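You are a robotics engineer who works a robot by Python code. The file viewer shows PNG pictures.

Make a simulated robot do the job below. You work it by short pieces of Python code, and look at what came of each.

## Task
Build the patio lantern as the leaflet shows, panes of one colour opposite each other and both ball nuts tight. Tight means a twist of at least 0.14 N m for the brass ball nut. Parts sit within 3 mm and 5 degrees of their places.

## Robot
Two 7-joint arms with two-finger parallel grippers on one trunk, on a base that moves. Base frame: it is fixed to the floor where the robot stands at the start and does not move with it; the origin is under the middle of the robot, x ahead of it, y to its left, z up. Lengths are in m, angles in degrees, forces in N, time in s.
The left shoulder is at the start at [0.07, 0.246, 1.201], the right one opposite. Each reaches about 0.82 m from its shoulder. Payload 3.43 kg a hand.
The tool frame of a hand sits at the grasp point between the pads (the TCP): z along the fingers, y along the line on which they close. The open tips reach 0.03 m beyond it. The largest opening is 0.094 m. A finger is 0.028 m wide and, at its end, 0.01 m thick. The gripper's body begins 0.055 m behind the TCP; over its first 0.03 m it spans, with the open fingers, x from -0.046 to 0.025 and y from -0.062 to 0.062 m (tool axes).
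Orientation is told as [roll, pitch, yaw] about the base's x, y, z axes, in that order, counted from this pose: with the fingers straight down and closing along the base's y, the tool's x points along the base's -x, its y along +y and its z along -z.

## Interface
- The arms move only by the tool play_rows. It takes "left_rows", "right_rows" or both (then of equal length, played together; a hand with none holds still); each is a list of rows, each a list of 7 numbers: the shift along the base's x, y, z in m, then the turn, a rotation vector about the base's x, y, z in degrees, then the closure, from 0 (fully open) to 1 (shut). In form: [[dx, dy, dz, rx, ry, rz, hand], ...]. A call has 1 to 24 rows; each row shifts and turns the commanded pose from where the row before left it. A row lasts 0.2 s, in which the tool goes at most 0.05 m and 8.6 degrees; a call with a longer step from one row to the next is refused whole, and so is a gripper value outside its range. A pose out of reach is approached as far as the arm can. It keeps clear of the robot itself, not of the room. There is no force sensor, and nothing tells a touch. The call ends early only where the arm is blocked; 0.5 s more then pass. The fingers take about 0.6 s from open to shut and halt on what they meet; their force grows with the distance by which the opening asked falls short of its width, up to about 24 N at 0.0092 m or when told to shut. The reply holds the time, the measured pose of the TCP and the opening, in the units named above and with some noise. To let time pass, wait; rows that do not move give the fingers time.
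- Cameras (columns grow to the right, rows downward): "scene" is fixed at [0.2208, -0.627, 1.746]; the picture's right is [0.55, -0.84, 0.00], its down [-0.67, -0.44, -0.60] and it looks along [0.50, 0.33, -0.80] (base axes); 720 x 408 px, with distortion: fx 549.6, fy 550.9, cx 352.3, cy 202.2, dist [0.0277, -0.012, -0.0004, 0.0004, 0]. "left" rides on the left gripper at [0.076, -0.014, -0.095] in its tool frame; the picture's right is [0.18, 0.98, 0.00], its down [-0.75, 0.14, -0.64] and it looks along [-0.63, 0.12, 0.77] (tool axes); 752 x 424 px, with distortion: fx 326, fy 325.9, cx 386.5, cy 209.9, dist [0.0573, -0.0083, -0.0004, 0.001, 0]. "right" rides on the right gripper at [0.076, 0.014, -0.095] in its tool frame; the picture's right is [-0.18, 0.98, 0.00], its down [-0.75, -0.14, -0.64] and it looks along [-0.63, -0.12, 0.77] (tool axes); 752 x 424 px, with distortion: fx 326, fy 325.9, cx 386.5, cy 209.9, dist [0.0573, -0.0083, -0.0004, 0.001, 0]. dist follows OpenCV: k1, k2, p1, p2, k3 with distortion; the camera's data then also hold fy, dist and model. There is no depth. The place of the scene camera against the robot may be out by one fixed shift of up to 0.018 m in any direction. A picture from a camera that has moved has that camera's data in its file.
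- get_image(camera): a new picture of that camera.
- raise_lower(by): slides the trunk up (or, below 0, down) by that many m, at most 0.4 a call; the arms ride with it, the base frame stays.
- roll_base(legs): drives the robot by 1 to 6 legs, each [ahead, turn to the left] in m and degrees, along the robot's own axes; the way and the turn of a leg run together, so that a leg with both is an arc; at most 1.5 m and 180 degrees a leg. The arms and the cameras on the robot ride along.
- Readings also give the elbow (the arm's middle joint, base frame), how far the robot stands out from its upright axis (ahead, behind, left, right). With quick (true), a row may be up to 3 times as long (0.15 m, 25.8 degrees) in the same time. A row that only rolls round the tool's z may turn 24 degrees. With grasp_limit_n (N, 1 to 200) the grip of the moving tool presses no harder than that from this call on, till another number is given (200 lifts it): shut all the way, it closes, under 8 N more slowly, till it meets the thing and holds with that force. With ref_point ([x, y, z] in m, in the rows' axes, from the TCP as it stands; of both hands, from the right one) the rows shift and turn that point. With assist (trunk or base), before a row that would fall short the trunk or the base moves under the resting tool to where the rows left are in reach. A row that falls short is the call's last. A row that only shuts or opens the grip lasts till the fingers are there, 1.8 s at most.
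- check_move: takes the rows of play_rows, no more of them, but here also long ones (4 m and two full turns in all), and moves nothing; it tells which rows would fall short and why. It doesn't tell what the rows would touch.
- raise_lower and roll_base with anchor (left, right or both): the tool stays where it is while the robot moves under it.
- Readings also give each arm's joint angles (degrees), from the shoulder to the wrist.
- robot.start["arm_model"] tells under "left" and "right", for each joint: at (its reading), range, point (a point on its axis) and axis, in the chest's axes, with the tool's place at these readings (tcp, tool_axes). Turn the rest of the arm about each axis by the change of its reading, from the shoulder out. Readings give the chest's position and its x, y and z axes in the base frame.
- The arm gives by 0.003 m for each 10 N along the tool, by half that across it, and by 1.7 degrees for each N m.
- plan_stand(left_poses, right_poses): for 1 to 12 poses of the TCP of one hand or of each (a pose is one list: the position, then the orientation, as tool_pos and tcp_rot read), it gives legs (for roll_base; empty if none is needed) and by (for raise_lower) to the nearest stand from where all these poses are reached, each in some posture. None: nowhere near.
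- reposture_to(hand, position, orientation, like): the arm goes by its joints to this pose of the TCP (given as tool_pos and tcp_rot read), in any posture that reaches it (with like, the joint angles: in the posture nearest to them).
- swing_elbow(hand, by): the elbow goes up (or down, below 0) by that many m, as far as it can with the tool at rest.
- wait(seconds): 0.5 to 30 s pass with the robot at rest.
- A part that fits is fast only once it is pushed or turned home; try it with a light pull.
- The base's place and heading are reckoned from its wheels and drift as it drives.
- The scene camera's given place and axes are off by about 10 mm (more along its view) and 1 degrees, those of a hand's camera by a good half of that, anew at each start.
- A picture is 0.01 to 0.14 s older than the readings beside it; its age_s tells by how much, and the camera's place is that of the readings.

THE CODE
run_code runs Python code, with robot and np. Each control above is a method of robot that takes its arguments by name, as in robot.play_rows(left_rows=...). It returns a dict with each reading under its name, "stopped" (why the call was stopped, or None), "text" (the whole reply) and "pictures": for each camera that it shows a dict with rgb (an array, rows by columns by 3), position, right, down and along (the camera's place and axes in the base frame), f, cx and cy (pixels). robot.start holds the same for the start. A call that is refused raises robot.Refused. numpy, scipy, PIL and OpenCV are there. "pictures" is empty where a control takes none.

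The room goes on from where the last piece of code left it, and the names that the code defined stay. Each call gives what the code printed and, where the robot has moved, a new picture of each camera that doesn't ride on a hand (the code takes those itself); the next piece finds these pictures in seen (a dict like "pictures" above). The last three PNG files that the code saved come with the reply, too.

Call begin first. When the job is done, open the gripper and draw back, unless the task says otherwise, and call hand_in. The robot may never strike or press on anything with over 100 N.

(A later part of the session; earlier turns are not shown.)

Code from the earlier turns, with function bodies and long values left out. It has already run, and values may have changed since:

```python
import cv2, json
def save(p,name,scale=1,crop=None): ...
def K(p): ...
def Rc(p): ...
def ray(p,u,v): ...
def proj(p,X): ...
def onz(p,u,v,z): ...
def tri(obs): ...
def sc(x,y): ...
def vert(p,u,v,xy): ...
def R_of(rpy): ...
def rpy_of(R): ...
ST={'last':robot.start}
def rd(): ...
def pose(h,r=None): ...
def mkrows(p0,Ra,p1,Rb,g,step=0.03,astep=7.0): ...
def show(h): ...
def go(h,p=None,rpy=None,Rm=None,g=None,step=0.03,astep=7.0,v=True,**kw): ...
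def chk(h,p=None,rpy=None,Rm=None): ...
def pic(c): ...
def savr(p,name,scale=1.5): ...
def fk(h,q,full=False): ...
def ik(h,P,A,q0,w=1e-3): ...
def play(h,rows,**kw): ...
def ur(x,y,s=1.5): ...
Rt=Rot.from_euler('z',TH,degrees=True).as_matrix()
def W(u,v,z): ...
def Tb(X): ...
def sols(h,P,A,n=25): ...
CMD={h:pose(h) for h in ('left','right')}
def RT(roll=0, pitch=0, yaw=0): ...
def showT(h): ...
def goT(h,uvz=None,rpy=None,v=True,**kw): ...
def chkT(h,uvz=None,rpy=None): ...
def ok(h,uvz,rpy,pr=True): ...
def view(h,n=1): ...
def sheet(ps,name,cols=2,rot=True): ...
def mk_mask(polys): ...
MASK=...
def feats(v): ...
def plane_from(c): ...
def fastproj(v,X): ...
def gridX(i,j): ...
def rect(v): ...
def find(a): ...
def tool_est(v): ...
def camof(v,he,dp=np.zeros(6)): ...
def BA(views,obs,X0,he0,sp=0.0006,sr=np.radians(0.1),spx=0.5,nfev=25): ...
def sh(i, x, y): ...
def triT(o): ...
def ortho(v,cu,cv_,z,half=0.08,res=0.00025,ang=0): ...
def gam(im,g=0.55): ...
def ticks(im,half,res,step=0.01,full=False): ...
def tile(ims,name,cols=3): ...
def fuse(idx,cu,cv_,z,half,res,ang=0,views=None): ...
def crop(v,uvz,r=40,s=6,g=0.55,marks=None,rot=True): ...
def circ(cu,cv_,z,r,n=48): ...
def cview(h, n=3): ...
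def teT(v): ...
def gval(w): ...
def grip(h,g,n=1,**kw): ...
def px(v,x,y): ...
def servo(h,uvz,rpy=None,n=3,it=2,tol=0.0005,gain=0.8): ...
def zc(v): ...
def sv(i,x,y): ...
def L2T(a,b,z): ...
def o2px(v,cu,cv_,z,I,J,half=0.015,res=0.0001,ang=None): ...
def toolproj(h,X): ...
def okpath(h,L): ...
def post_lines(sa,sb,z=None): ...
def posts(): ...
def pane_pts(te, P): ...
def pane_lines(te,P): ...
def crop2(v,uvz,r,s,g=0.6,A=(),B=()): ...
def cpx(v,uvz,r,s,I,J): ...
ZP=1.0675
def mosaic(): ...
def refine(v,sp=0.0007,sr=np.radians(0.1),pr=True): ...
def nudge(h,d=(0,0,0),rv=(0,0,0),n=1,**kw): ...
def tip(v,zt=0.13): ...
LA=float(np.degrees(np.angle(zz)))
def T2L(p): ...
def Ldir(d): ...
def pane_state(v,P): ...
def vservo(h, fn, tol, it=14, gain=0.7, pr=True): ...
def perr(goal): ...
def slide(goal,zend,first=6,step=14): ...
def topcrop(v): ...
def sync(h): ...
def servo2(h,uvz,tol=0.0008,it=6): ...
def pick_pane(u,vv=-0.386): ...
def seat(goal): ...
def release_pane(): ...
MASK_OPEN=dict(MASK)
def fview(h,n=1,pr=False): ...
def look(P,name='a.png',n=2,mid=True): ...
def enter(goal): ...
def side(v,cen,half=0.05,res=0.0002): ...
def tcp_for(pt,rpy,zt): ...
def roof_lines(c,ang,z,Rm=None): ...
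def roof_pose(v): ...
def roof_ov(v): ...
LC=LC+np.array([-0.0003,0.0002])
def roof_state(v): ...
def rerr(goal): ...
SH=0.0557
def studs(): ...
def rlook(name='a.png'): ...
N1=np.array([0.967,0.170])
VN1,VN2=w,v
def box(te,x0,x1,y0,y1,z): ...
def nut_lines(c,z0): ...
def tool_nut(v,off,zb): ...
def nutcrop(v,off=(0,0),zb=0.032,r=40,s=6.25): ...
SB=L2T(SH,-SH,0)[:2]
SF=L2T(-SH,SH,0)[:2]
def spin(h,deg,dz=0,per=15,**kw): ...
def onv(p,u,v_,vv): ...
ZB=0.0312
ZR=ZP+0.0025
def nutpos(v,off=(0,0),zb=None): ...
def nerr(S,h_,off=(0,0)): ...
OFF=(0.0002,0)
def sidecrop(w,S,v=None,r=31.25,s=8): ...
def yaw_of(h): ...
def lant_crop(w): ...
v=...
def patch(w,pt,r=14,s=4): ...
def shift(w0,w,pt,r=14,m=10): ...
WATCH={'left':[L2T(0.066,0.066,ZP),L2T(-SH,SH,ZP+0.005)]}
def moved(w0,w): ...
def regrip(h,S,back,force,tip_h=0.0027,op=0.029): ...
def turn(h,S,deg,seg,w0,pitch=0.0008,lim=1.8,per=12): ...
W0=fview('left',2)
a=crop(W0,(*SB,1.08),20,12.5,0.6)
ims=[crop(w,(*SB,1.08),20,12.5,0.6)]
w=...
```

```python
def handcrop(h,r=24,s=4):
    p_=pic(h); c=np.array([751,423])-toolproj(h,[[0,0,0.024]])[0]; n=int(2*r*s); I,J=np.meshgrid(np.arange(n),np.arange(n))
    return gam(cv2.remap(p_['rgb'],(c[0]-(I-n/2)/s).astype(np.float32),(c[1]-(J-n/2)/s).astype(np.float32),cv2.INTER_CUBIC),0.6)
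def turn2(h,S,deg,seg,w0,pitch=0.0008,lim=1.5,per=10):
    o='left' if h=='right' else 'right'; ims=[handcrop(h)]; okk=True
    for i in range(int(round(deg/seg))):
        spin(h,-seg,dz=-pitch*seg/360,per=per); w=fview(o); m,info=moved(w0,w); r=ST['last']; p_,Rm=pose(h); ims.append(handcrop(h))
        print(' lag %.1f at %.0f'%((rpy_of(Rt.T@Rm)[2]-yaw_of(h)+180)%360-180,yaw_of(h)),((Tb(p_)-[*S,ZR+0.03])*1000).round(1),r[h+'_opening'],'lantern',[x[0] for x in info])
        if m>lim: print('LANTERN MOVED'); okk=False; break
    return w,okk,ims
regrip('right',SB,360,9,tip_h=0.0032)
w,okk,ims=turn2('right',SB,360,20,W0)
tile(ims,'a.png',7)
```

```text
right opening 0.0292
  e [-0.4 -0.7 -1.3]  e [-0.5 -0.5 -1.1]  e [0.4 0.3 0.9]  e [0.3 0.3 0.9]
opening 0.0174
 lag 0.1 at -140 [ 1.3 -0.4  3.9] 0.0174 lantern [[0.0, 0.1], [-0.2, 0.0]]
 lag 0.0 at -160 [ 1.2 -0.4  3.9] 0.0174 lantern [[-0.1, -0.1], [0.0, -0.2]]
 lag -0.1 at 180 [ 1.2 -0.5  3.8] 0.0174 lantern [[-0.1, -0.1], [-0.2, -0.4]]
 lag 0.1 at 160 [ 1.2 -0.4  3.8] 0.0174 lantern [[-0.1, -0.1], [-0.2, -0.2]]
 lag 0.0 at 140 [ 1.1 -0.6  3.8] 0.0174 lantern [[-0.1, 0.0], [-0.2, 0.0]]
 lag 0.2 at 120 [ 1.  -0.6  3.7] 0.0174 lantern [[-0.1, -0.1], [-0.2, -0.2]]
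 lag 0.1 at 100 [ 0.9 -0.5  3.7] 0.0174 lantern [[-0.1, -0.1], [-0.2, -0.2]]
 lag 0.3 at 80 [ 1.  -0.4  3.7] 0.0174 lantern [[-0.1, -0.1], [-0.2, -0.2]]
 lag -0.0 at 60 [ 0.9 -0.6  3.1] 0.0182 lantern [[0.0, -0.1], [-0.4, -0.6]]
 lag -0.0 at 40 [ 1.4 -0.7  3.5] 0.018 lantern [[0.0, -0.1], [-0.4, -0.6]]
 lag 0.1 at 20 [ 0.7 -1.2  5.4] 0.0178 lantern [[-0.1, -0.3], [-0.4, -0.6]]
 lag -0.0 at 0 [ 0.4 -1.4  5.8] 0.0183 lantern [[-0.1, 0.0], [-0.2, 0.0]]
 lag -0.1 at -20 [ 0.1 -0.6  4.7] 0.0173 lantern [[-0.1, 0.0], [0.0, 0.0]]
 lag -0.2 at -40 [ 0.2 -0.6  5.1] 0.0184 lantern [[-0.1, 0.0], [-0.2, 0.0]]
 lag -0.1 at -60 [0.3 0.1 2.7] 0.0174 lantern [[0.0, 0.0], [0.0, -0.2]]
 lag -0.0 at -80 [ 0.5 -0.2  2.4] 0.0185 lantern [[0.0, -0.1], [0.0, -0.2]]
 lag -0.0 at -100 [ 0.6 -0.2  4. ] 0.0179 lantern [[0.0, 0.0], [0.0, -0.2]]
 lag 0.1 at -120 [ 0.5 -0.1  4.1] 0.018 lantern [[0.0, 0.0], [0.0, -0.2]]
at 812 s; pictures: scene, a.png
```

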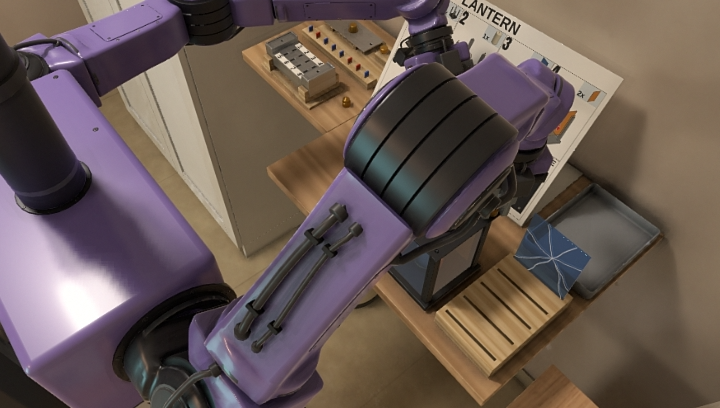

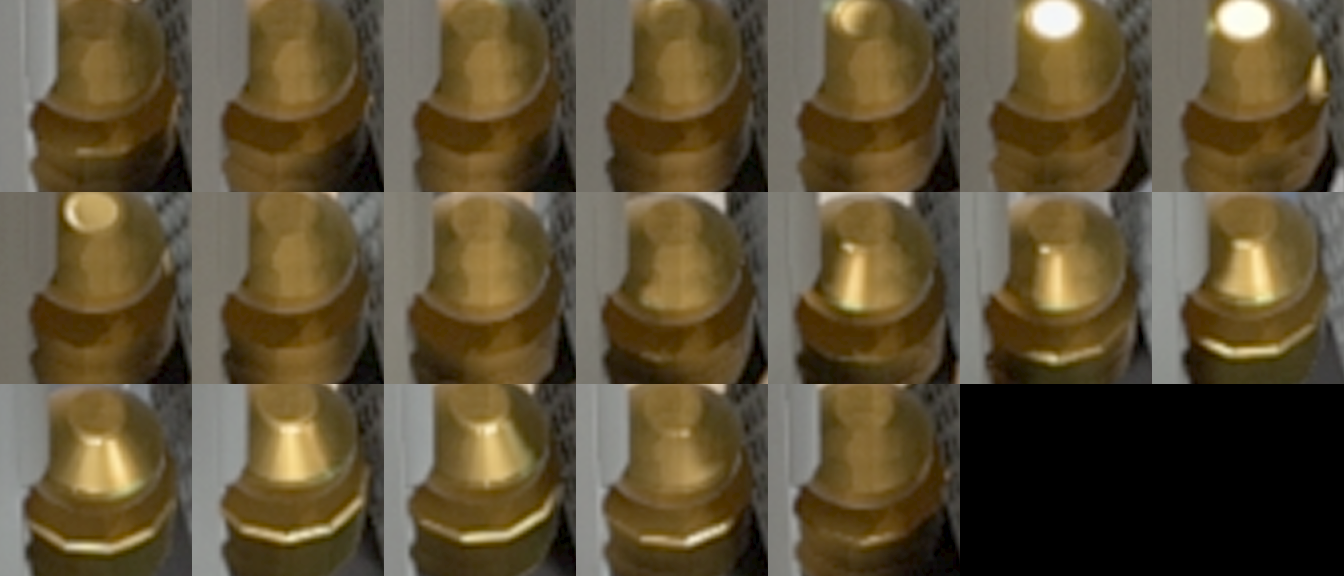

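```python
def tighten(h,S,steps,w0,lim=1.5):
    o='left' if h=='right' else 'right'; ims=[]; okk=True
    v=fview(h); y0=teT(v)[1][2]-yaw_of(h); print('start lag %.2f'%y0)
    for d in steps:
        spin(h,-d,per=2.5); v=fview(h); w=fview(o); m,info=moved(w0,w); r=ST['last']; ims.append(handcrop(h))
        print(' cmd %.1f lag vis %.2f read %.2f'%(yaw_of(h),(teT(v)[1][2]-yaw_of(h)+180)%360-180,(rpy_of(Rt.T@pose(h)[1])[2]-yaw_of(h)+180)%360-180),((teT(v)[0]-[*S,ZR+0.03])*1000).round(1),r[h+'_opening'],'lantern',[x[0] for x in info])
        if m>lim: print('LANTERN MOVED'); okk=False; break
    return w,okk,ims
regrip('right',SB,220,200,tip_h=0.0025)
W1=fview('left',2); print(moved(W0,W1))
w,okk,ims=tighten('right',SB,[3]*14,W1)
tile(ims,'a.png',7)
```

```text
right opening 0.0288
  e [-0.9  0.1 -2.1]  e [ 0.4  0.5 -1. ]  e [-0.5 -0.4  0.1]
opening 0.0179
(np.float64(0.1918144142459129), [([0.0, -0.1], 0.99), ([0.0, -0.2], 1.0)])
start lag 0.15
 cmd 97.0 lag vis 0.14 read 0.10 [0.3 0.  2.2] 0.0179 lantern [[-0.1, 0.0], [0.0, 0.0]]
 cmd 94.0 lag vis 0.15 read 0.10 [0.4 0.1 2.3] 0.018 lantern [[0.0, 0.0], [0.2, 0.2]]
 cmd 91.0 lag vis 0.13 read 0.10 [0.2 0.2 2.3] 0.018 lantern [[-0.1, 0.0], [0.0, 0.0]]
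 cmd 88.0 lag vis 0.15 read 0.20 [0.3 0.2 2.5] 0.018 lantern [[-0.1, 0.0], [0.2, 0.2]]
 cmd 85.0 lag vis -0.01 read 0.10 [0.6 0.2 2.4] 0.018 lantern [[-0.1, 0.0], [0.0, 0.0]]
 cmd 82.0 lag vis 0.03 read -0.00 [0.6 0.3 2.5] 0.018 lantern [[-0.1, 0.0], [0.0, 0.0]]
 cmd 79.0 lag vis 0.20 read 0.10 [0.6 1.  2.4] 0.018 lantern [[-0.1, 0.0], [0.0, 0.0]]
 cmd 76.0 lag vis 0.18 read 0.10 [0.1 0.5 2.2] 0.0181 lantern [[-0.1, 0.0], [0.0, 0.0]]
 cmd 73.0 lag vis 0.12 read 0.10 [0.7 0.3 2.7] 0.0179 lantern [[-0.1, 0.0], [0.2, 0.2]]
 cmd 70.0 lag vis 0.18 read 0.20 [ 0.4 -0.2  3.4] 0.0179 lantern [[-0.1, 0.1], [0.2, 0.2]]
 cmd 67.0 lag vis 0.02 read -0.00 [0.6 0.8 3. ] 0.0178 lantern [[-0.1, 0.1], [0.2, 0.2]]
 cmd 64.0 lag vis 0.01 read -0.00 [ 0.1 -0.2  3.1] 0.0175 lantern [[-0.1, 0.1], [0.2, 0.2]]
 cmd 61.0 lag vis -0.19 read -0.20 [-0.1  0.5  2.7] 0.0172 lantern [[-0.1, 0.1], [0.2, 0.2]]
 cmd 58.0 lag vis 0.19 read 0.20 [0.4 0.2 3.4] 0.0172 lantern [[-0.1, 0.1], [0.2, 0.2]]
at 847 s; pictures: scene, a.png
```

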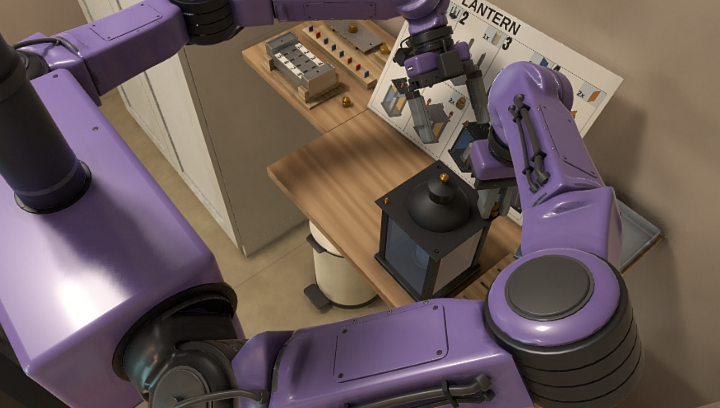

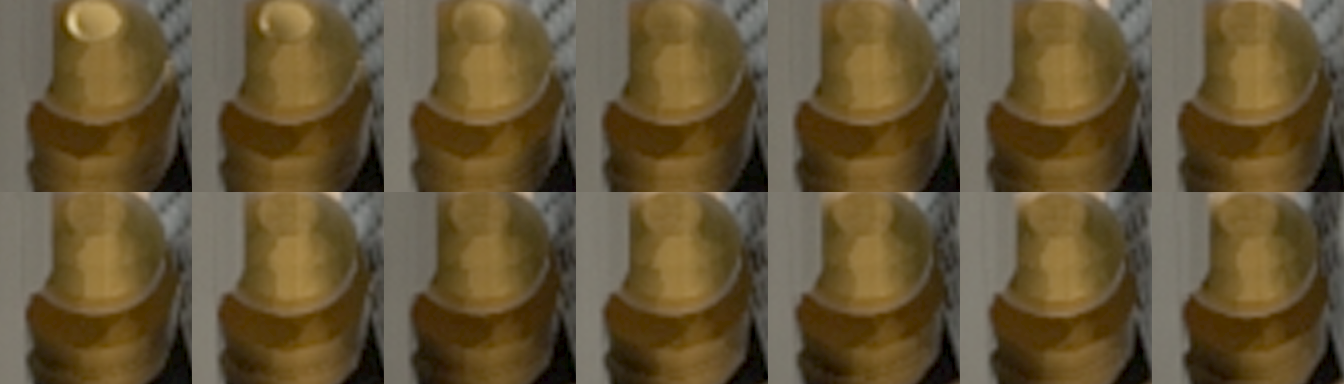

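```python
def nutortho(v,S,z=None): return gam(ortho(v,S[0],S[1],(ZR+0.0105) if z is None else z,0.013,0.000125)[0],0.55)
ims=[]
for i in range(14):
    spin('right',-5,per=2.5); v=fview('right'); w=fview('left'); m,info=moved(W1,w); ims.append(nutortho(v,SB))
    print(' cmd %.1f lag %.2f'%(yaw_of('right'),teT(v)[1][2]-yaw_of('right')),((teT(v)[0]-[*SB,ZR+0.03])*1000).round(1),v['open'],[x[0] for x in info])
    if m>1.5: print('moved'); break
tile(ims,'a.png',7)
```

```text
cmd 53.0 lag 0.15 [ 1.1 -0.3  3.1] 0.0167 [[0.0, 0.1], [0.0, 0.2]]
 cmd 48.0 lag 0.25 [ 0.7 -0.5  2.6] 0.0167 [[0.0, 0.1], [0.0, 0.2]]
 cmd 43.0 lag -0.03 [0.7 0.2 3.7] 0.0167 [[-0.1, 0.1], [0.0, 0.2]]
 cmd 38.0 lag 0.28 [ 0.7 -0.1  3.2] 0.0168 [[0.0, 0.1], [0.0, 0.2]]
 cmd 33.0 lag -0.08 [ 0.3 -0.7  3.5] 0.0168 [[-0.1, 0.1], [0.0, 0.2]]
 cmd 28.0 lag 0.35 [0.1 0.3 3.7] 0.0168 [[-0.1, 0.1], [0.0, 0.2]]
 cmd 23.0 lag 0.26 [ 0.9 -0.4  3. ] 0.0168 [[-0.1, 0.1], [0.0, 0.2]]
 cmd 18.0 lag 0.01 [ 0.4 -0.2  3.1] 0.0168 [[-0.1, 0.1], [0.0, 0.2]]
 cmd 13.0 lag -0.08 [ 0.5 -0.6  3. ] 0.0168 [[-0.1, 0.1], [0.0, 0.2]]
 cmd 8.0 lag 0.15 [ 0.6 -0.5  3. ] 0.017 [[0.0, 0.0], [-0.2, 0.0]]
 cmd 3.0 lag 0.18 [ 0.5 -0.8  3.1] 0.0173 [[0.0, 0.0], [-0.2, 0.0]]
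 cmd -2.0 lag -0.02 [ 0.4 -0.6  2.9] 0.0174 [[0.0, 0.0], [-0.2, 0.0]]
 cmd -7.0 lag 0.30 [ 0.4 -0.7  2.9] 0.018 [[0.0, 0.0], [-0.2, 0.0]]
 cmd -12.0 lag -0.06 [ 0.4 -0.5  3.2] 0.0178 [[0.0, 0.0], [-0.2, 0.0]]
at 873 s; pictures: scene, a.png
```

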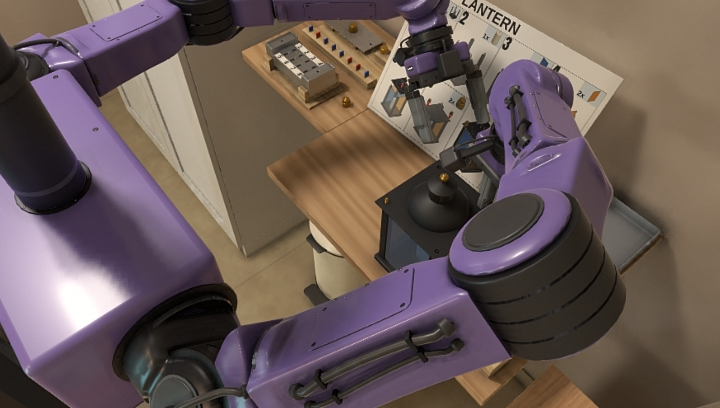

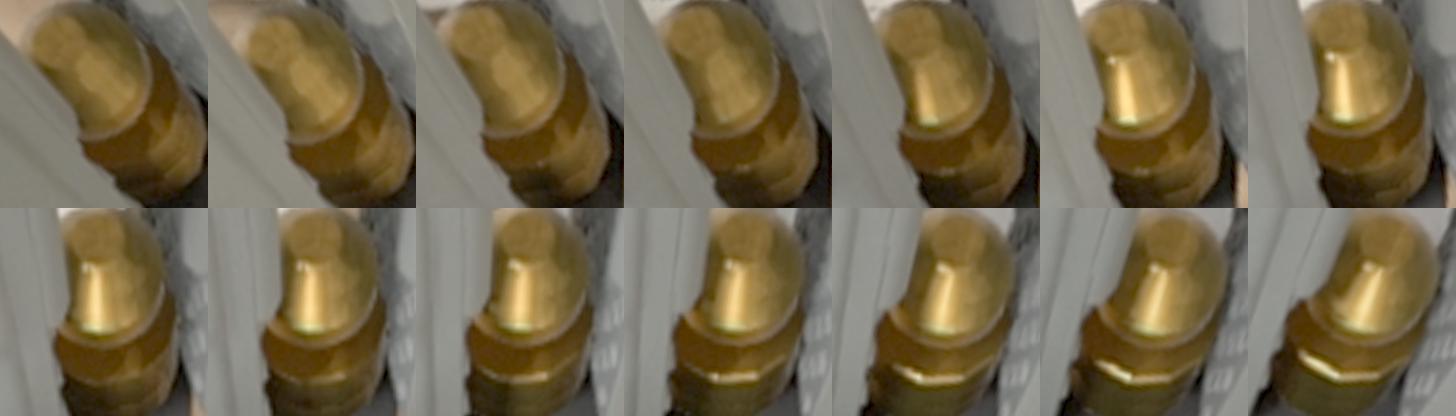

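```python
ims=[]
for i in range(18):
    spin('right',-5,per=2.5); v=fview('right'); w=fview('left'); m,info=moved(W1,w); ims.append(nutortho(v,SB))
    print(' cmd %.1f lag %.2f'%(yaw_of('right'),teT(v)[1][2]-yaw_of('right')),((teT(v)[0]-[*SB,ZR+0.03])*1000).round(1),v['open'],[x[0] for x in info])
    if m>1.5: print('moved'); break
tile(ims,'a.png',6)
```

```text
cmd -17.0 lag 0.06 [-0.2 -0.5  2.8] 0.0178 [[0.0, 0.0], [-0.2, 0.0]]
 cmd -22.0 lag 0.15 [-0.3 -0.4  3. ] 0.0177 [[0.0, 0.0], [-0.2, 0.0]]
 cmd -27.0 lag -0.04 [-0.3 -0.4  2.9] 0.0175 [[-0.3, 0.1], [0.0, 0.4]]
 cmd -32.0 lag -0.00 [-0.8  0.   2.7] 0.0167 [[-0.3, 0.1], [-0.2, 0.2]]
 cmd -37.0 lag 0.08 [-0.4 -0.3  2.9] 0.0167 [[-0.1, 0.1], [-0.2, 0.2]]
 cmd -42.0 lag 0.05 [-0.1 -0.7  2.7] 0.0169 [[-0.3, 0.1], [-0.4, 0.4]]
 cmd -47.0 lag 0.20 [-0.1 -0.6  2.7] 0.0173 [[-0.3, 0.1], [-0.2, 0.2]]
 cmd -52.0 lag 0.15 [ 0.  -0.8  2.8] 0.0178 [[-0.1, 0.0], [0.2, 0.2]]
 cmd -57.0 lag -0.15 [-0.2 -0.6  3. ] 0.0176 [[-0.1, 0.0], [0.2, 0.2]]
 cmd -62.0 lag 0.14 [-0.1  0.   2.5] 0.0178 [[-0.1, 0.1], [0.0, 0.4]]
 cmd -67.0 lag -0.01 [0.1 0.8 3.1] 0.0181 [[-0.1, 0.3], [-0.2, 0.4]]
 cmd -72.0 lag -0.00 [0.2 1.  2.8] 0.018 [[-0.1, 0.1], [-0.4, 0.4]]
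 cmd -77.0 lag -0.07 [0.3 0.7 2.6] 0.0171 [[-0.1, 0.1], [-0.4, 0.2]]
 cmd -82.0 lag 0.04 [0.2 0.6 2.7] 0.0168 [[-0.3, 0.1], [-0.4, 0.2]]
 cmd -87.0 lag 0.27 [0.9 0.7 2.4] 0.0168 [[-0.1, 0.1], [-0.4, 0.4]]
 cmd -92.0 lag 0.22 [0.3 1.1 2.8] 0.0171 [[-0.3, 0.1], [-0.4, 0.2]]
 cmd -97.0 lag 0.14 [0.1 1.1 3.2] 0.0174 [[-0.1, 0.1], [-0.2, 0.2]]
 cmd -102.0 lag 0.23 [-0.   0.8  2.6] 0.0173 [[-0.1, 0.0], [-0.2, 0.2]]
at 906 s; pictures: scene, a.png
```

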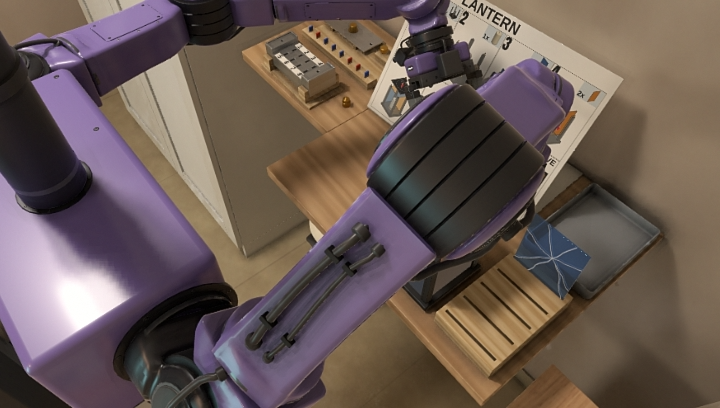

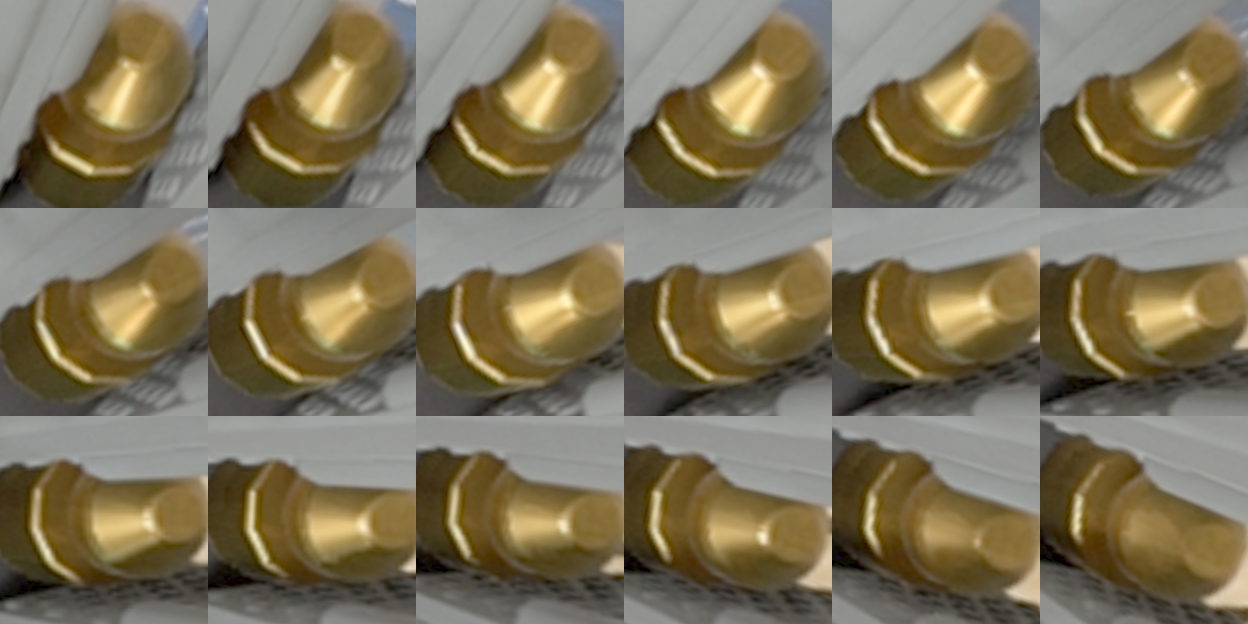

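```python
def to_yaw(h,y,per=20):
    d=(y-yaw_of(h)+180)%360-180
    if abs(d)>0.01: spin(h,d,per=per)
def nutphase(v,S):
    im=gam(ortho(v,S[0],S[1],ZR+0.0105,0.013,0.0000867)[0],0.6); return im
def stroke_test(h,S,y_view,starts,amt):
    grip(h,gval(0.031),2,grasp_limit_n=200); to_yaw(h,y_view); ims=[nutphase(fview(h,2),S)]
    for y in starts:
        to_yaw(h,y); servo2(h,(*S,ZR+0.032),0.0009,3); grip(h,1.0,2); ops=[]
        for k in range(int(amt/6)): spin(h,-6,per=3); ops.append(ST['last'][h+'_opening'])
        print(y,ops); grip(h,gval(0.031),2); to_yaw(h,y_view); ims.append(nutphase(fview(h,2),S))
    return ims
ims=stroke_test('right',SB,-25,[-10,-18,-2,-25],24)
tile(ims,'a.png',5); print(moved(W1,fview('left')))
```

```text
right opening 0.0306
  e [ 0.8  0.5 -1. ]  e [-0.1 -0.3  0.3]
right opening 0.0175
-10 [0.0179, 0.0183, 0.0181, 0.0177]
right opening 0.0316
  e [-0.7  0.2 -0.2]
right opening 0.0179
-18 [0.018, 0.0177, 0.0177, 0.0167]
right opening 0.0306
  e [-1.1 -0.8  0.1]  e [-0.8 -0.1  0.2]
right opening 0.017
-2 [0.0173, 0.0179, 0.018, 0.0179]
right opening 0.0308
  e [ 0.3 -0.5 -1.4]  e [0.2 0.5 1.2]  e [-0.1  0.6  0.2]
right opening 0.018
-25 [0.0179, 0.0173, 0.0171, 0.0171]
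right opening 0.031
(np.float64(0.12847685541588313), [([-0.1, 0.0], 0.99), ([0.0, 0.0], 1.0)])
at 947 s; pictures: scene, a.png
```

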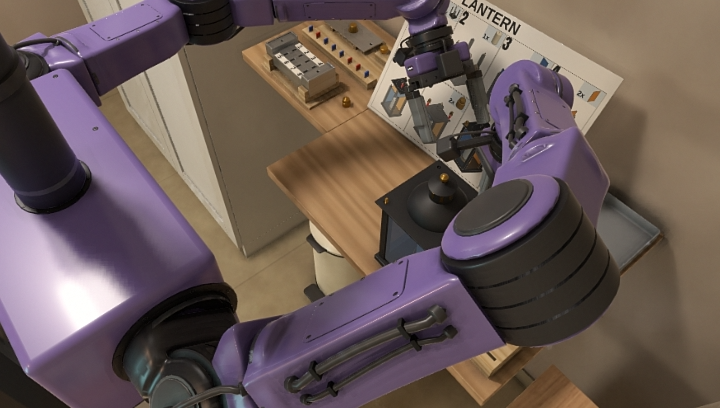

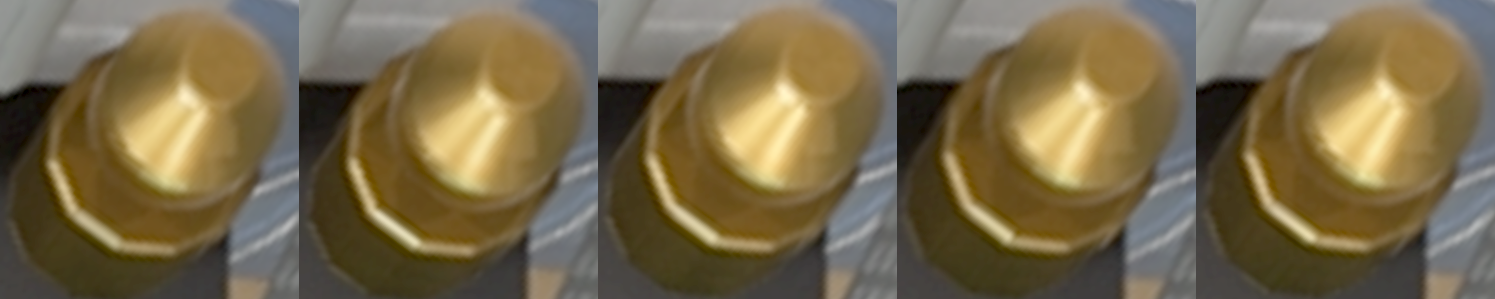

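```python
goT('right',(*SB,1.20),step=0.012,v=False)
goT('left',(0.92,0.05,1.15),(0,-30,-90),v=False)
goT('left',(0.93,0.15,1.10),(0,0,-60),g=gval(0.03),v=False)
goT('right',(0.76,-0.34,1.20),(0,0,45),v=False)
if ok('right',(0.705,-0.33,1.11),(0,-45,72)): goT('right',(0.705,-0.33,1.11),(0,-45,72),g=0)
print(Tb(ST['last']['right_elbow']))
if ok('left',(*N1,1.0),(0,0,-60)): goT('left',(*N1,1.0),(0,0,-60),step=0.015)
v=fview('left',2,True); w=fview('right',2,True); print(teT(v)); sheet([v,w],'a.png')
tile([crop2(v,(*N1,0.91),31.25,8,0.7,nut_lines(N1,0.9))[1],crop2(w,(*SF,1.08),31.25,8,0.7,studs())[1]],'b.png',2)
```

```text
right t 957.3 uvz [ 0.7067 -0.3311  1.1046] rpy [ -0.5 -44.9  72.2] open 0.0944 q [145.7, 114.7, 39.4, 139.2, -49.2, -84.6, -15.6]
[ 0.3753 -0.6036  1.1462]
left t 959.4 uvz [0.967  0.1734 1.0009] rpy [ -0.5  -0.1 -60.3] open 0.0302 q [96.9, 35.8, 67.5, 66.9, -50.2, -90.1, -5.2]
refine: few points 4
 refine right 47 px 0.09 [-0.28 -0.08  0.01] [-0.07 -0.06  0.01]
(array([0.9665, 0.1723, 1.0007]), array([ -0.44,  -0.2 , -60.28]))
at 961 s; pictures: scene, a.png, b.png
```

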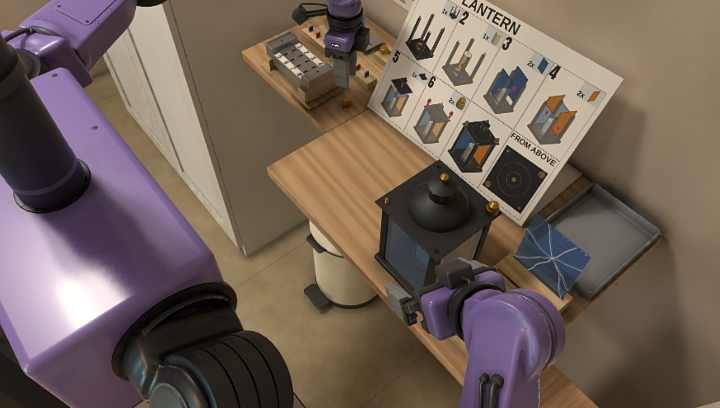

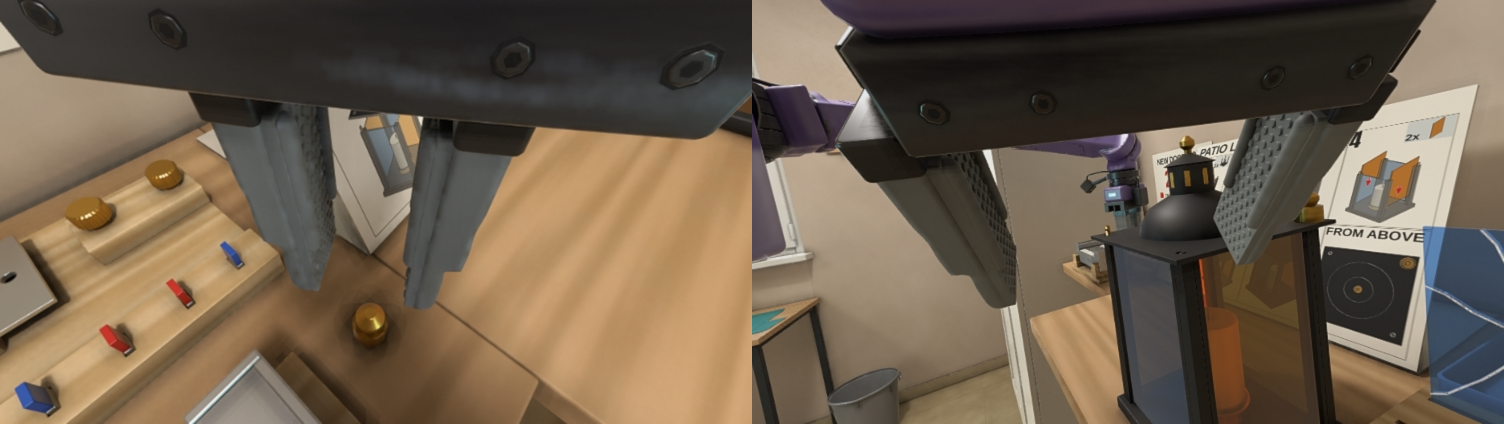

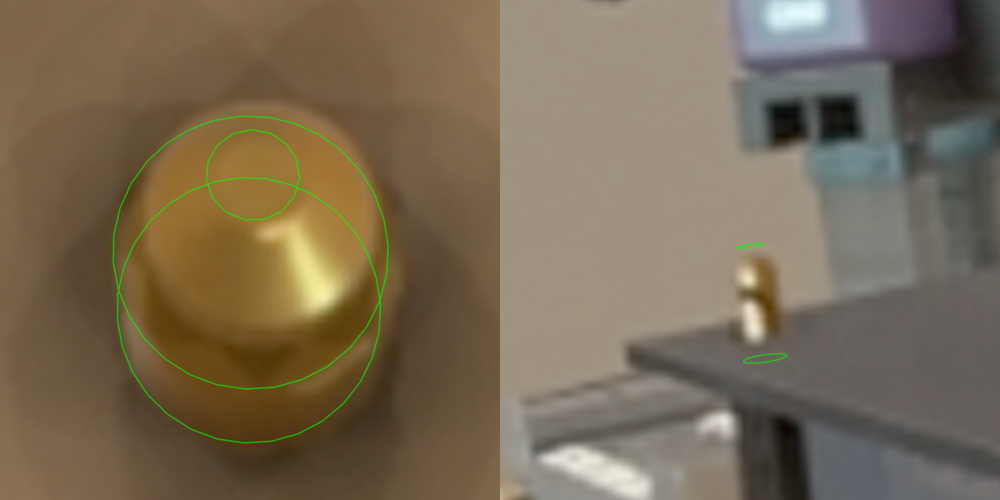

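```python
A=cpx(VN1,(*N1,0.91),31.25,8,252,146); B=cpx(v,(*N1,0.91),31.25,8,262,177)
t_,e_=triT([A,B]); print(t_,e_,Tb(onz(*B,0.923)))
N1b=Tb(onz(*B,0.923))[:2]
goT('left',(*N1b,0.955),(0,0,-60),step=0.01,v=False)
v=servo2('left',(*N1b,0.955),0.001,4)
tile([crop2(v,(*N1b,0.912),50,5,0.7,nut_lines(N1b,0.9))[1]],'a.png',1); VA=v
```

```text
[0.9663 0.17   0.9217] [0.6 0.6] [0.9663 0.1699 0.923 ]
  e [-1.9 -2.1 -0.1]  e [-0.2 -0.7 -0.2]
at 965 s; pictures: scene, a.png
```

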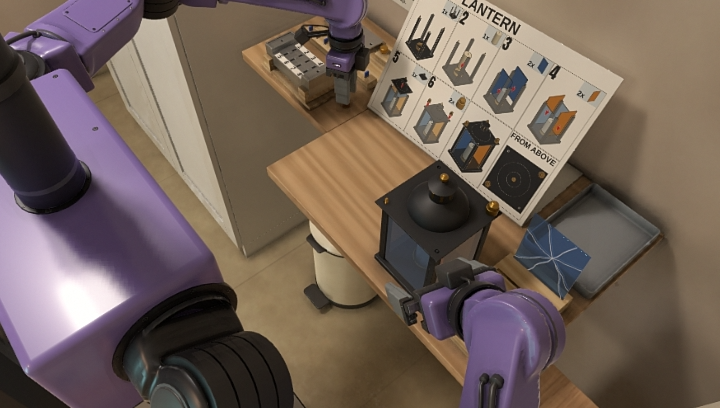

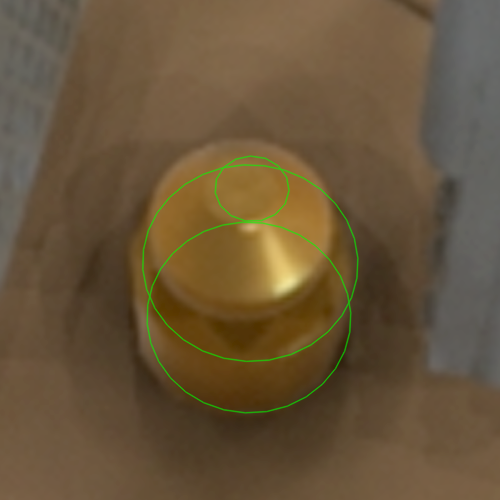

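```python
N1c=(N1b+Tb(onz(*cpx(v,(*N1b,0.912),50,5,243,190),0.9225))[:2])/2; print(N1c)
goT('left',(*N1c,0.9318),(0,0,-60),step=0.005,v=False)
v=servo2('left',(*N1c,0.9318),0.0007,5)
grip('left',gval(0.024),1); grip('left',1.0,2)
v=fview('left'); print(teT(v)); a=nutcrop(v,(0,0),0.0315)[1]
goT('left',(*N1c,0.96),step=0.006,v=False); goT('left',(*N1c,1.10),step=0.02,v=False)
v=fview('left'); b=nutcrop(v,(0,0),0.0315); print(v['open'])
tile([a,b[1],b[0]],'a.png',3)
```

```text
[0.9665 0.1702]
  e [-0.6 -0.2  0. ]
left opening 0.0243
left opening 0.0177
(array([0.9668, 0.1708, 0.9329]), array([ -0.46,  -0.18, -60.29]))
0.0177
at 972 s; pictures: scene, a.png
```

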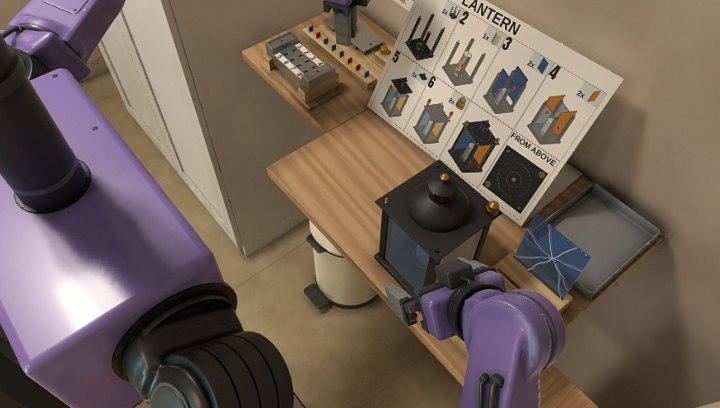

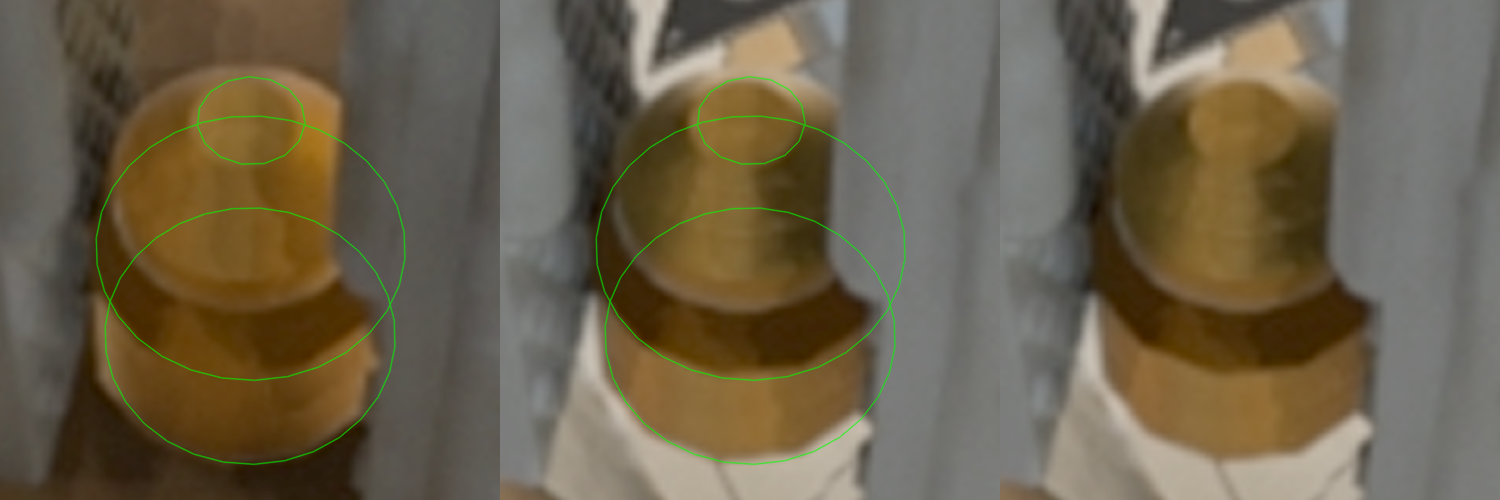

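```python
goT('left',(0.85,0.0,1.18),(0,0,-20),v=False)
goT('left',(*SF,1.18),(0,0,0),v=False)
goT('left',(*SF,1.145),(0,0,0),step=0.01)
OFF=(0,0.0004); ZB=0.0315
v,okk=vservo('left',nerr(SF,40,OFF),np.array([1,1,2.]))
v=fview('left',2,True); w=fview('right',2,True); print(teT(v))
a=crop2(v,(*SF,1.075),25,10,0.6,studs()); b=crop2(w,(*SF,1.095),41.67,6,0.6,studs(),tool_nut(v,OFF,ZB))
tile([a[1],b[1]],'a.png',2)
for d in (60,-60):
    r=spin('left',d); showT('left'); print([t for t in r['text'].split('\n') if 'allow' in t])
for d in (90,-240,-270): print(d,robot.check_move(left_rows=[[0,0,0,0,0,d/18,1.0]]*18)['text'])
```

```text
left t 977.7 uvz [ 0.7645 -0.1722  1.1446] rpy [-0.1 -0.2 -0.4] open 0.0177 q [131.1, -0.4, 63.5, 89.5, -21.7, -83.3, 95.5]
  e [ 0.61 -0.99 -3.08]  e [-0.86  0.08 -0.08] ok
 refine left 8 px 0.11 [-0.15 -0.41 -0.36] [-0.03  0.04 -0.04]
 refine right 48 px 0.10 [-0.08 -0.44 -0.11] [-0.1  -0.05  0.01]
(array([ 0.7665, -0.1731,  1.1416]), array([-0.08, -0.07, -0.01]))
left t 982.8 uvz [ 0.7654 -0.1751  1.1419] rpy [-0.5 -0.1 59.7] open 0.0177 q [142.7, -8.4, 51.7, 89.2, -6.8, -73.6, 141.7]
["left joints allow a turn about the tool's z of: [360.0, -40.0]"]
left t 984.3 uvz [ 0.7655 -0.1753  1.1416] rpy [-0.1 -0.1  0.1] open 0.0177 q [130.0, -0.7, 63.8, 88.9, -22.4, -83.3, 96.3]
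["left joints allow a turn about the tool's z of: [320.0, -100.0]"]
90 every row is in reach
-240 every row is in reach
-270 every row is in reach
at 984 s; pictures: scene, a.png
```

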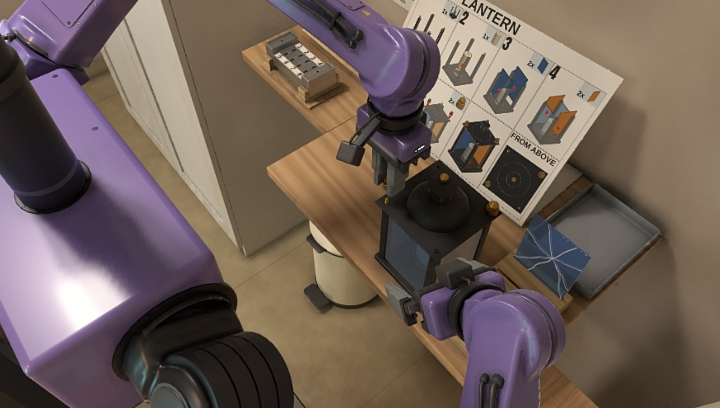

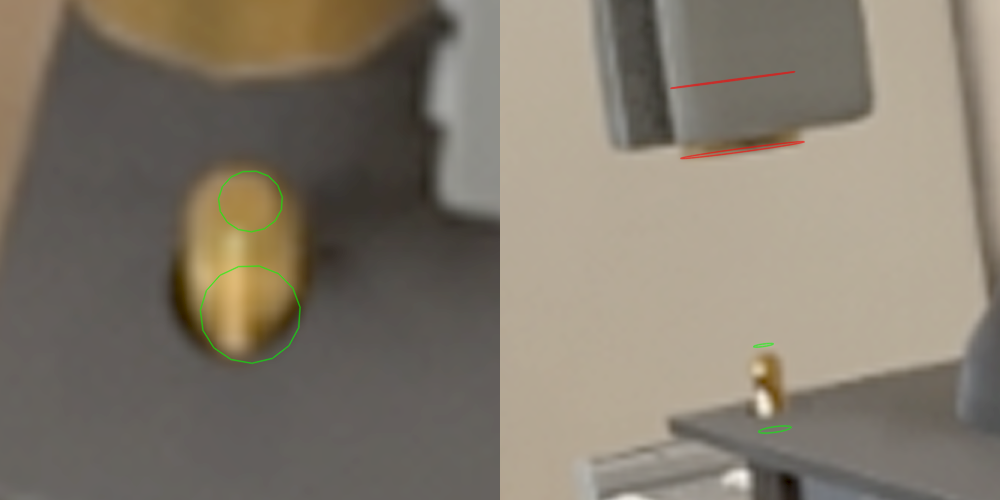

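```python
MASK_SHUT_L=mk_mask([[(0,0),(752,0),(752,140),(535,150),(445,312),(290,300),(190,100),(45,80),(5,50)]])
MASK_MID_R=mk_mask([[(65,0),(690,0),(650,110),(500,128),(440,282),(320,298),(262,150),(125,160),(82,60)]])
def fview(h,n=1,pr=False):
    v=cview(h,n)
    if v['open']<0.034: MASK[h]=MASK_SHUT_L if h=='left' else MASK_MID_R
    o=refine(v,pr=pr); MASK[h]=MASK_OPEN[h]; return o
v=fview('left',2,True); a=crop2(v,(*SF,1.075),25,10,0.6,studs())[1]
SFt=SF+np.array([0.0005,0.0002])
v,okk=vservo('left',nerr(SFt,25,OFF),np.array([1,1,2.]))
v,okk=vservo('left',nerr(SFt,11.5,OFF),np.array([0.35,0.35,1.]))
w=fview('right'); ims=[a,sidecrop(w,SF,v)]
z=nerr(SFt,0,OFF)(v)[2]
for i in range(7):
    e=nerr(SFt,0,OFF)(v); nudge('left',Ldir([e[0]*0.0005,e[1]*0.0005,-0.0017])); v=fview('left'); e=nerr(SFt,0,OFF)(v); print(e,teT(v)[1])
    if e[2]<z+0.4: break
    z=e[2]
w=fview('right'); ims+=[sidecrop(w,SF,v),nutcrop(v,OFF,ZB)[1]]
tile(ims,'a.png',2)
```

```text
refine: few points 1
  e [  0.2    2.23 -15.13]  e [ 0.61 -1.1  -2.14]  e [-0.41  0.36 -0.41] ok
  e [ -0.46   0.35 -14.01]  e [-0.46  0.   -1.06]  e [-0.49  0.09 -1.06]  e [-0.64  0.47 -0.29]  e [0.25 0.13 0.43] ok
[ 0.15  0.11 -9.81] [-0.23  0.02  0.05]
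[-0.21 -0.13 -7.11] [-0.2   0.03  0.09]
[ 0.08 -0.17 -6.2 ] [-0.2   0.03  0.11]
[ 0.42 -0.74 -4.18] [-0.43 -0.15  0.02]
[ 0.15 -0.66 -3.77] [-0.38 -0.1   0.05]
[ 0.17 -0.64 -3.74] [-0.38 -0.11  0.06]
at 1001 s; pictures: scene, a.png
```

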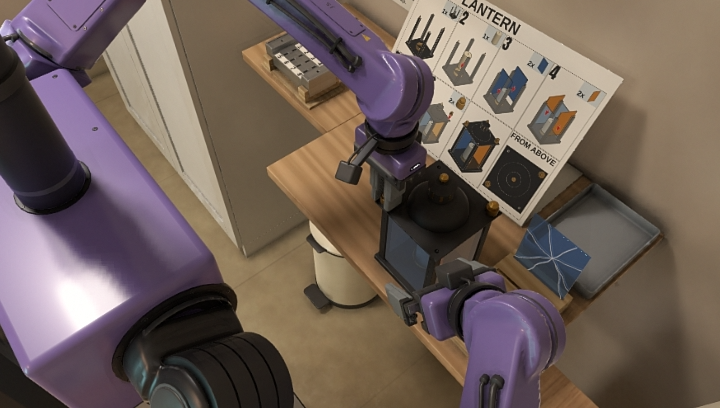

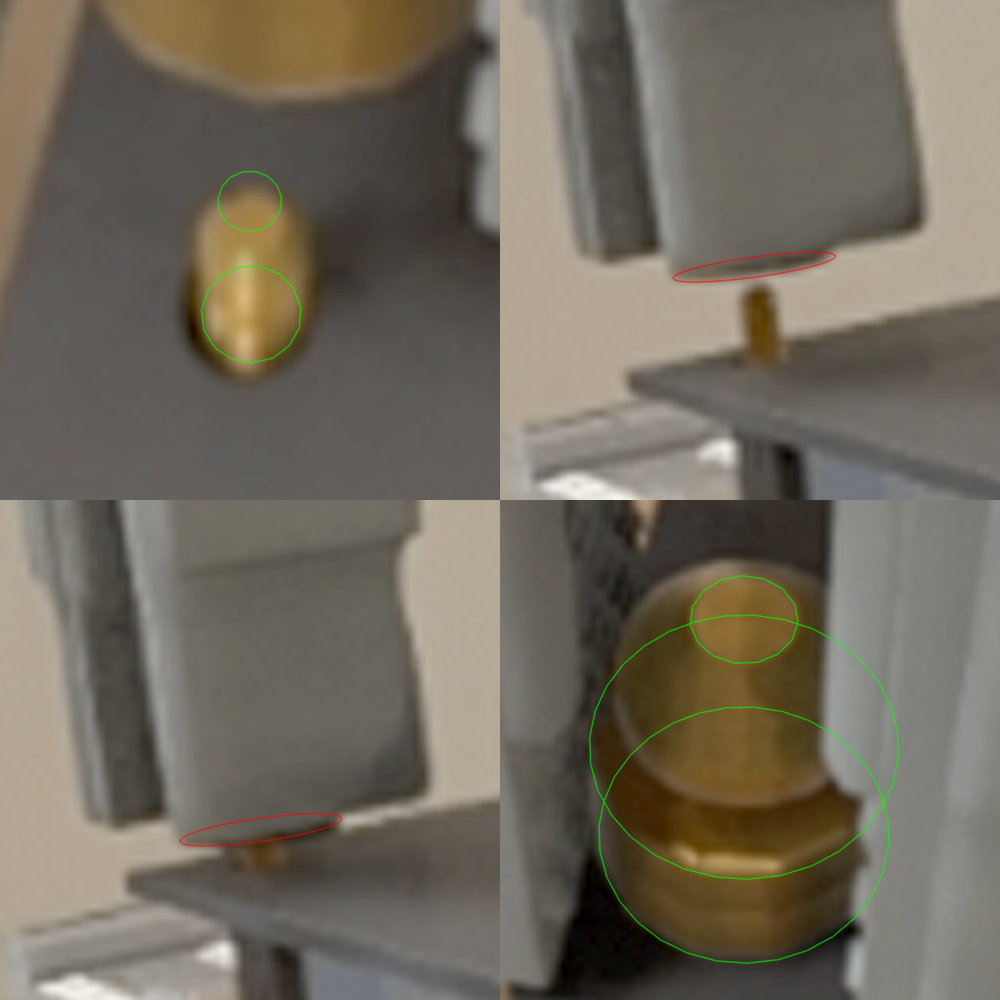

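```python
WATCH['right']=[L2T(-0.066,-0.066,ZP),L2T(SH,-SH,ZP+0.014)]
W0=fview('right',2)
w,okk=turn('left',SFt,285,95,W0)
grip('left',gval(0.029),2,grasp_limit_n=200); WA=fview('right',2); ims=[crop(WA,(*SF,1.08),20,12.5,0.6)]
if okk:
    regrip('left',SFt,360,9)
    w,okk=turn('left',SFt,360,90,W0)
    grip('left',gval(0.029),2,grasp_limit_n=200); w=fview('right',2); print(shift(WA,w,(*SF,1.091),6,6)); ims.append(crop(w,(*SF,1.08),20,12.5,0.6))
tile(ims,'a.png',2)
```

```text
yaw -94.9 cmd -95.0 [ 0.3 -0.4  5.8] 0.0169 [([0.0, -0.3], 0.98), ([0.0, -0.2], 0.99)]
 yaw 170.2 cmd 170.0 [ 1.4 -1.   4.8] 0.0169 [([0.0, -0.3], 0.98), ([0.0, -0.2], 1.0)]
 yaw 75.0 cmd 75.0 [-1.2 -0.9  4.6] 0.0169 [([0.1, 0.0], 0.97), ([0.2, 0.2], 0.97)]
left opening 0.0289
left opening 0.0289
  e [ 0.8 -1.1 -1.3]  e [ 1.  -0.1 -0.5]  e [-1.2 -0.4 -0.1]  e [ 0.4  0.1 -0.2]
opening 0.0174
 yaw -15.1 cmd -15.0 [ 0.1 -1.   3.3] 0.0174 [([0.3, -0.3], 0.98), ([0.4, -0.4], 0.96)]
 yaw -105.1 cmd -105.0 [ 0.1 -1.7  2.6] 0.0174 [([0.3, -0.4], 0.97), ([0.4, -0.4], 0.98)]
 yaw 164.9 cmd 165.0 [-0.2 -1.3  2.8] 0.0174 [([0.4, -0.3], 0.98), ([0.4, -0.4], 0.96)]
 yaw 74.8 cmd 75.0 [ 0.8 -0.1  3.5] 0.0174 [([0.4, -0.3], 0.97), ([0.4, -0.2], 0.95)]
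left opening 0.0294
(array([0.2261, 0.9044]), 0.9899307489395142)
at 1036 s; pictures: scene, a.png
```

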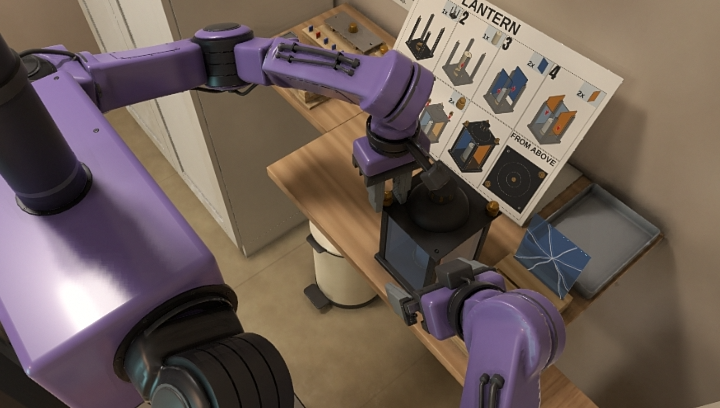

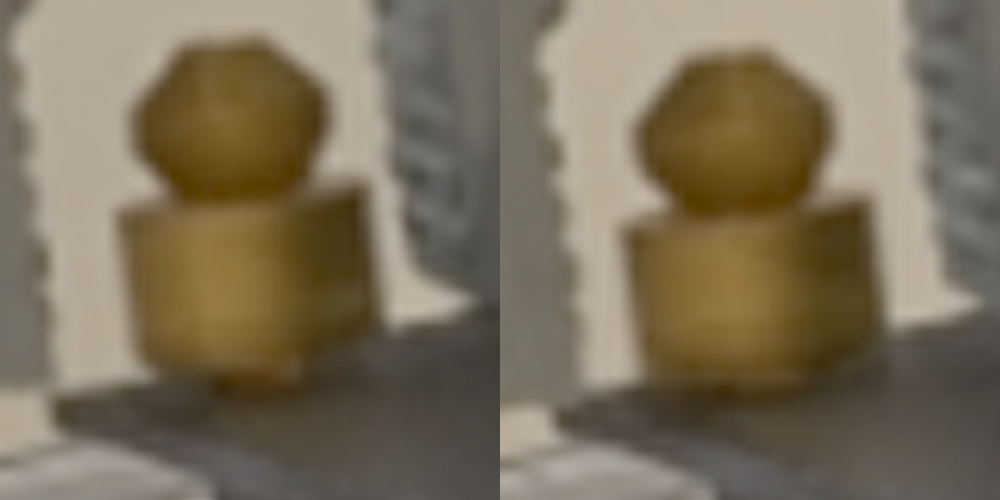

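```python
ims=[]
for k in range(2):
    regrip('left',SFt,360,9,tip_h=0.003)
    w,okk=turn('left',SFt,360,60,W0)
    grip('left',gval(0.029),2,grasp_limit_n=200); w=fview('right',2); print(shift(WA,w,(*SF,1.091),6,6)); ims.append(crop(w,(*SF,1.08),20,12.5,0.6))
    if not okk: break
tile(ims,'a.png',2)
```

```text
left opening 0.0294
  e [ 0.   1.4 -1.4]  e [-0.1 -0.1 -0.4]
opening 0.0172
 yaw 15.0 cmd 15.0 [0.6 0.1 2.8] 0.0172 [([-0.1, -0.1], 0.98), ([0.0, 0.0], 0.99)]
 yaw -45.3 cmd -45.0 [ 0.6 -0.4  2.7] 0.0172 [([-0.1, -0.1], 0.98), ([0.0, -0.2], 0.99)]
 yaw -105.1 cmd -105.0 [ 0.4 -0.6  2.7] 0.0172 [([-0.1, -0.1], 0.97), ([0.0, -0.2], 0.99)]
 yaw -165.1 cmd -165.0 [ 0.1 -0.3  3. ] 0.0172 [([-0.1, -0.1], 0.98), ([0.0, -0.2], 0.99)]
 yaw 135.1 cmd 135.0 [ 0.1 -0.1  3. ] 0.0172 [([-0.1, -0.1], 0.98), ([0.0, -0.2], 0.99)]
 yaw 74.8 cmd 75.0 [0.4 0.2 2.8] 0.0172 [([-0.1, 0.0], 0.97), ([0.0, -0.2], 0.98)]
left opening 0.0294
(array([0.    , 1.8087]), 0.9904137849807739)
left opening 0.0294
  e [-0.3  0.7 -1.8]  e [ 0.1 -0.4 -0.6]
opening 0.0173
 yaw 14.9 cmd 15.0 [-0.3  0.3  2.2] 0.0173 [([0.0, -0.1], 0.98), ([0.0, 0.0], 0.98)]
 yaw -45.1 cmd -45.0 [-0.1  0.1  3.4] 0.0173 [([0.1, -0.3], 0.97), ([0.4, -0.2], 0.95)]
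 yaw -104.9 cmd -105.0 [ 1.2 -0.5  4. ] 0.0173 [([0.1, -0.3], 0.97), ([0.4, -0.2], 0.96)]
 yaw -165.3 cmd -165.0 [ 1.2 -0.7  4. ] 0.0173 [([0.1, -0.3], 0.97), ([0.4, -0.2], 0.96)]
 yaw 135.0 cmd 135.0 [ 0.9 -0.9  4. ] 0.0173 [([0.0, -0.1], 0.98), ([0.2, 0.0], 0.97)]
 yaw 75.0 cmd 75.0 [ 1.  -0.6  4.2] 0.0173 [([0.4, 0.0], 0.97), ([0.4, 0.2], 0.98)]
left opening 0.0291
(array([0.4524, 2.7145]), 0.9908425211906433)
at 1084 s; pictures: scene, a.png
```

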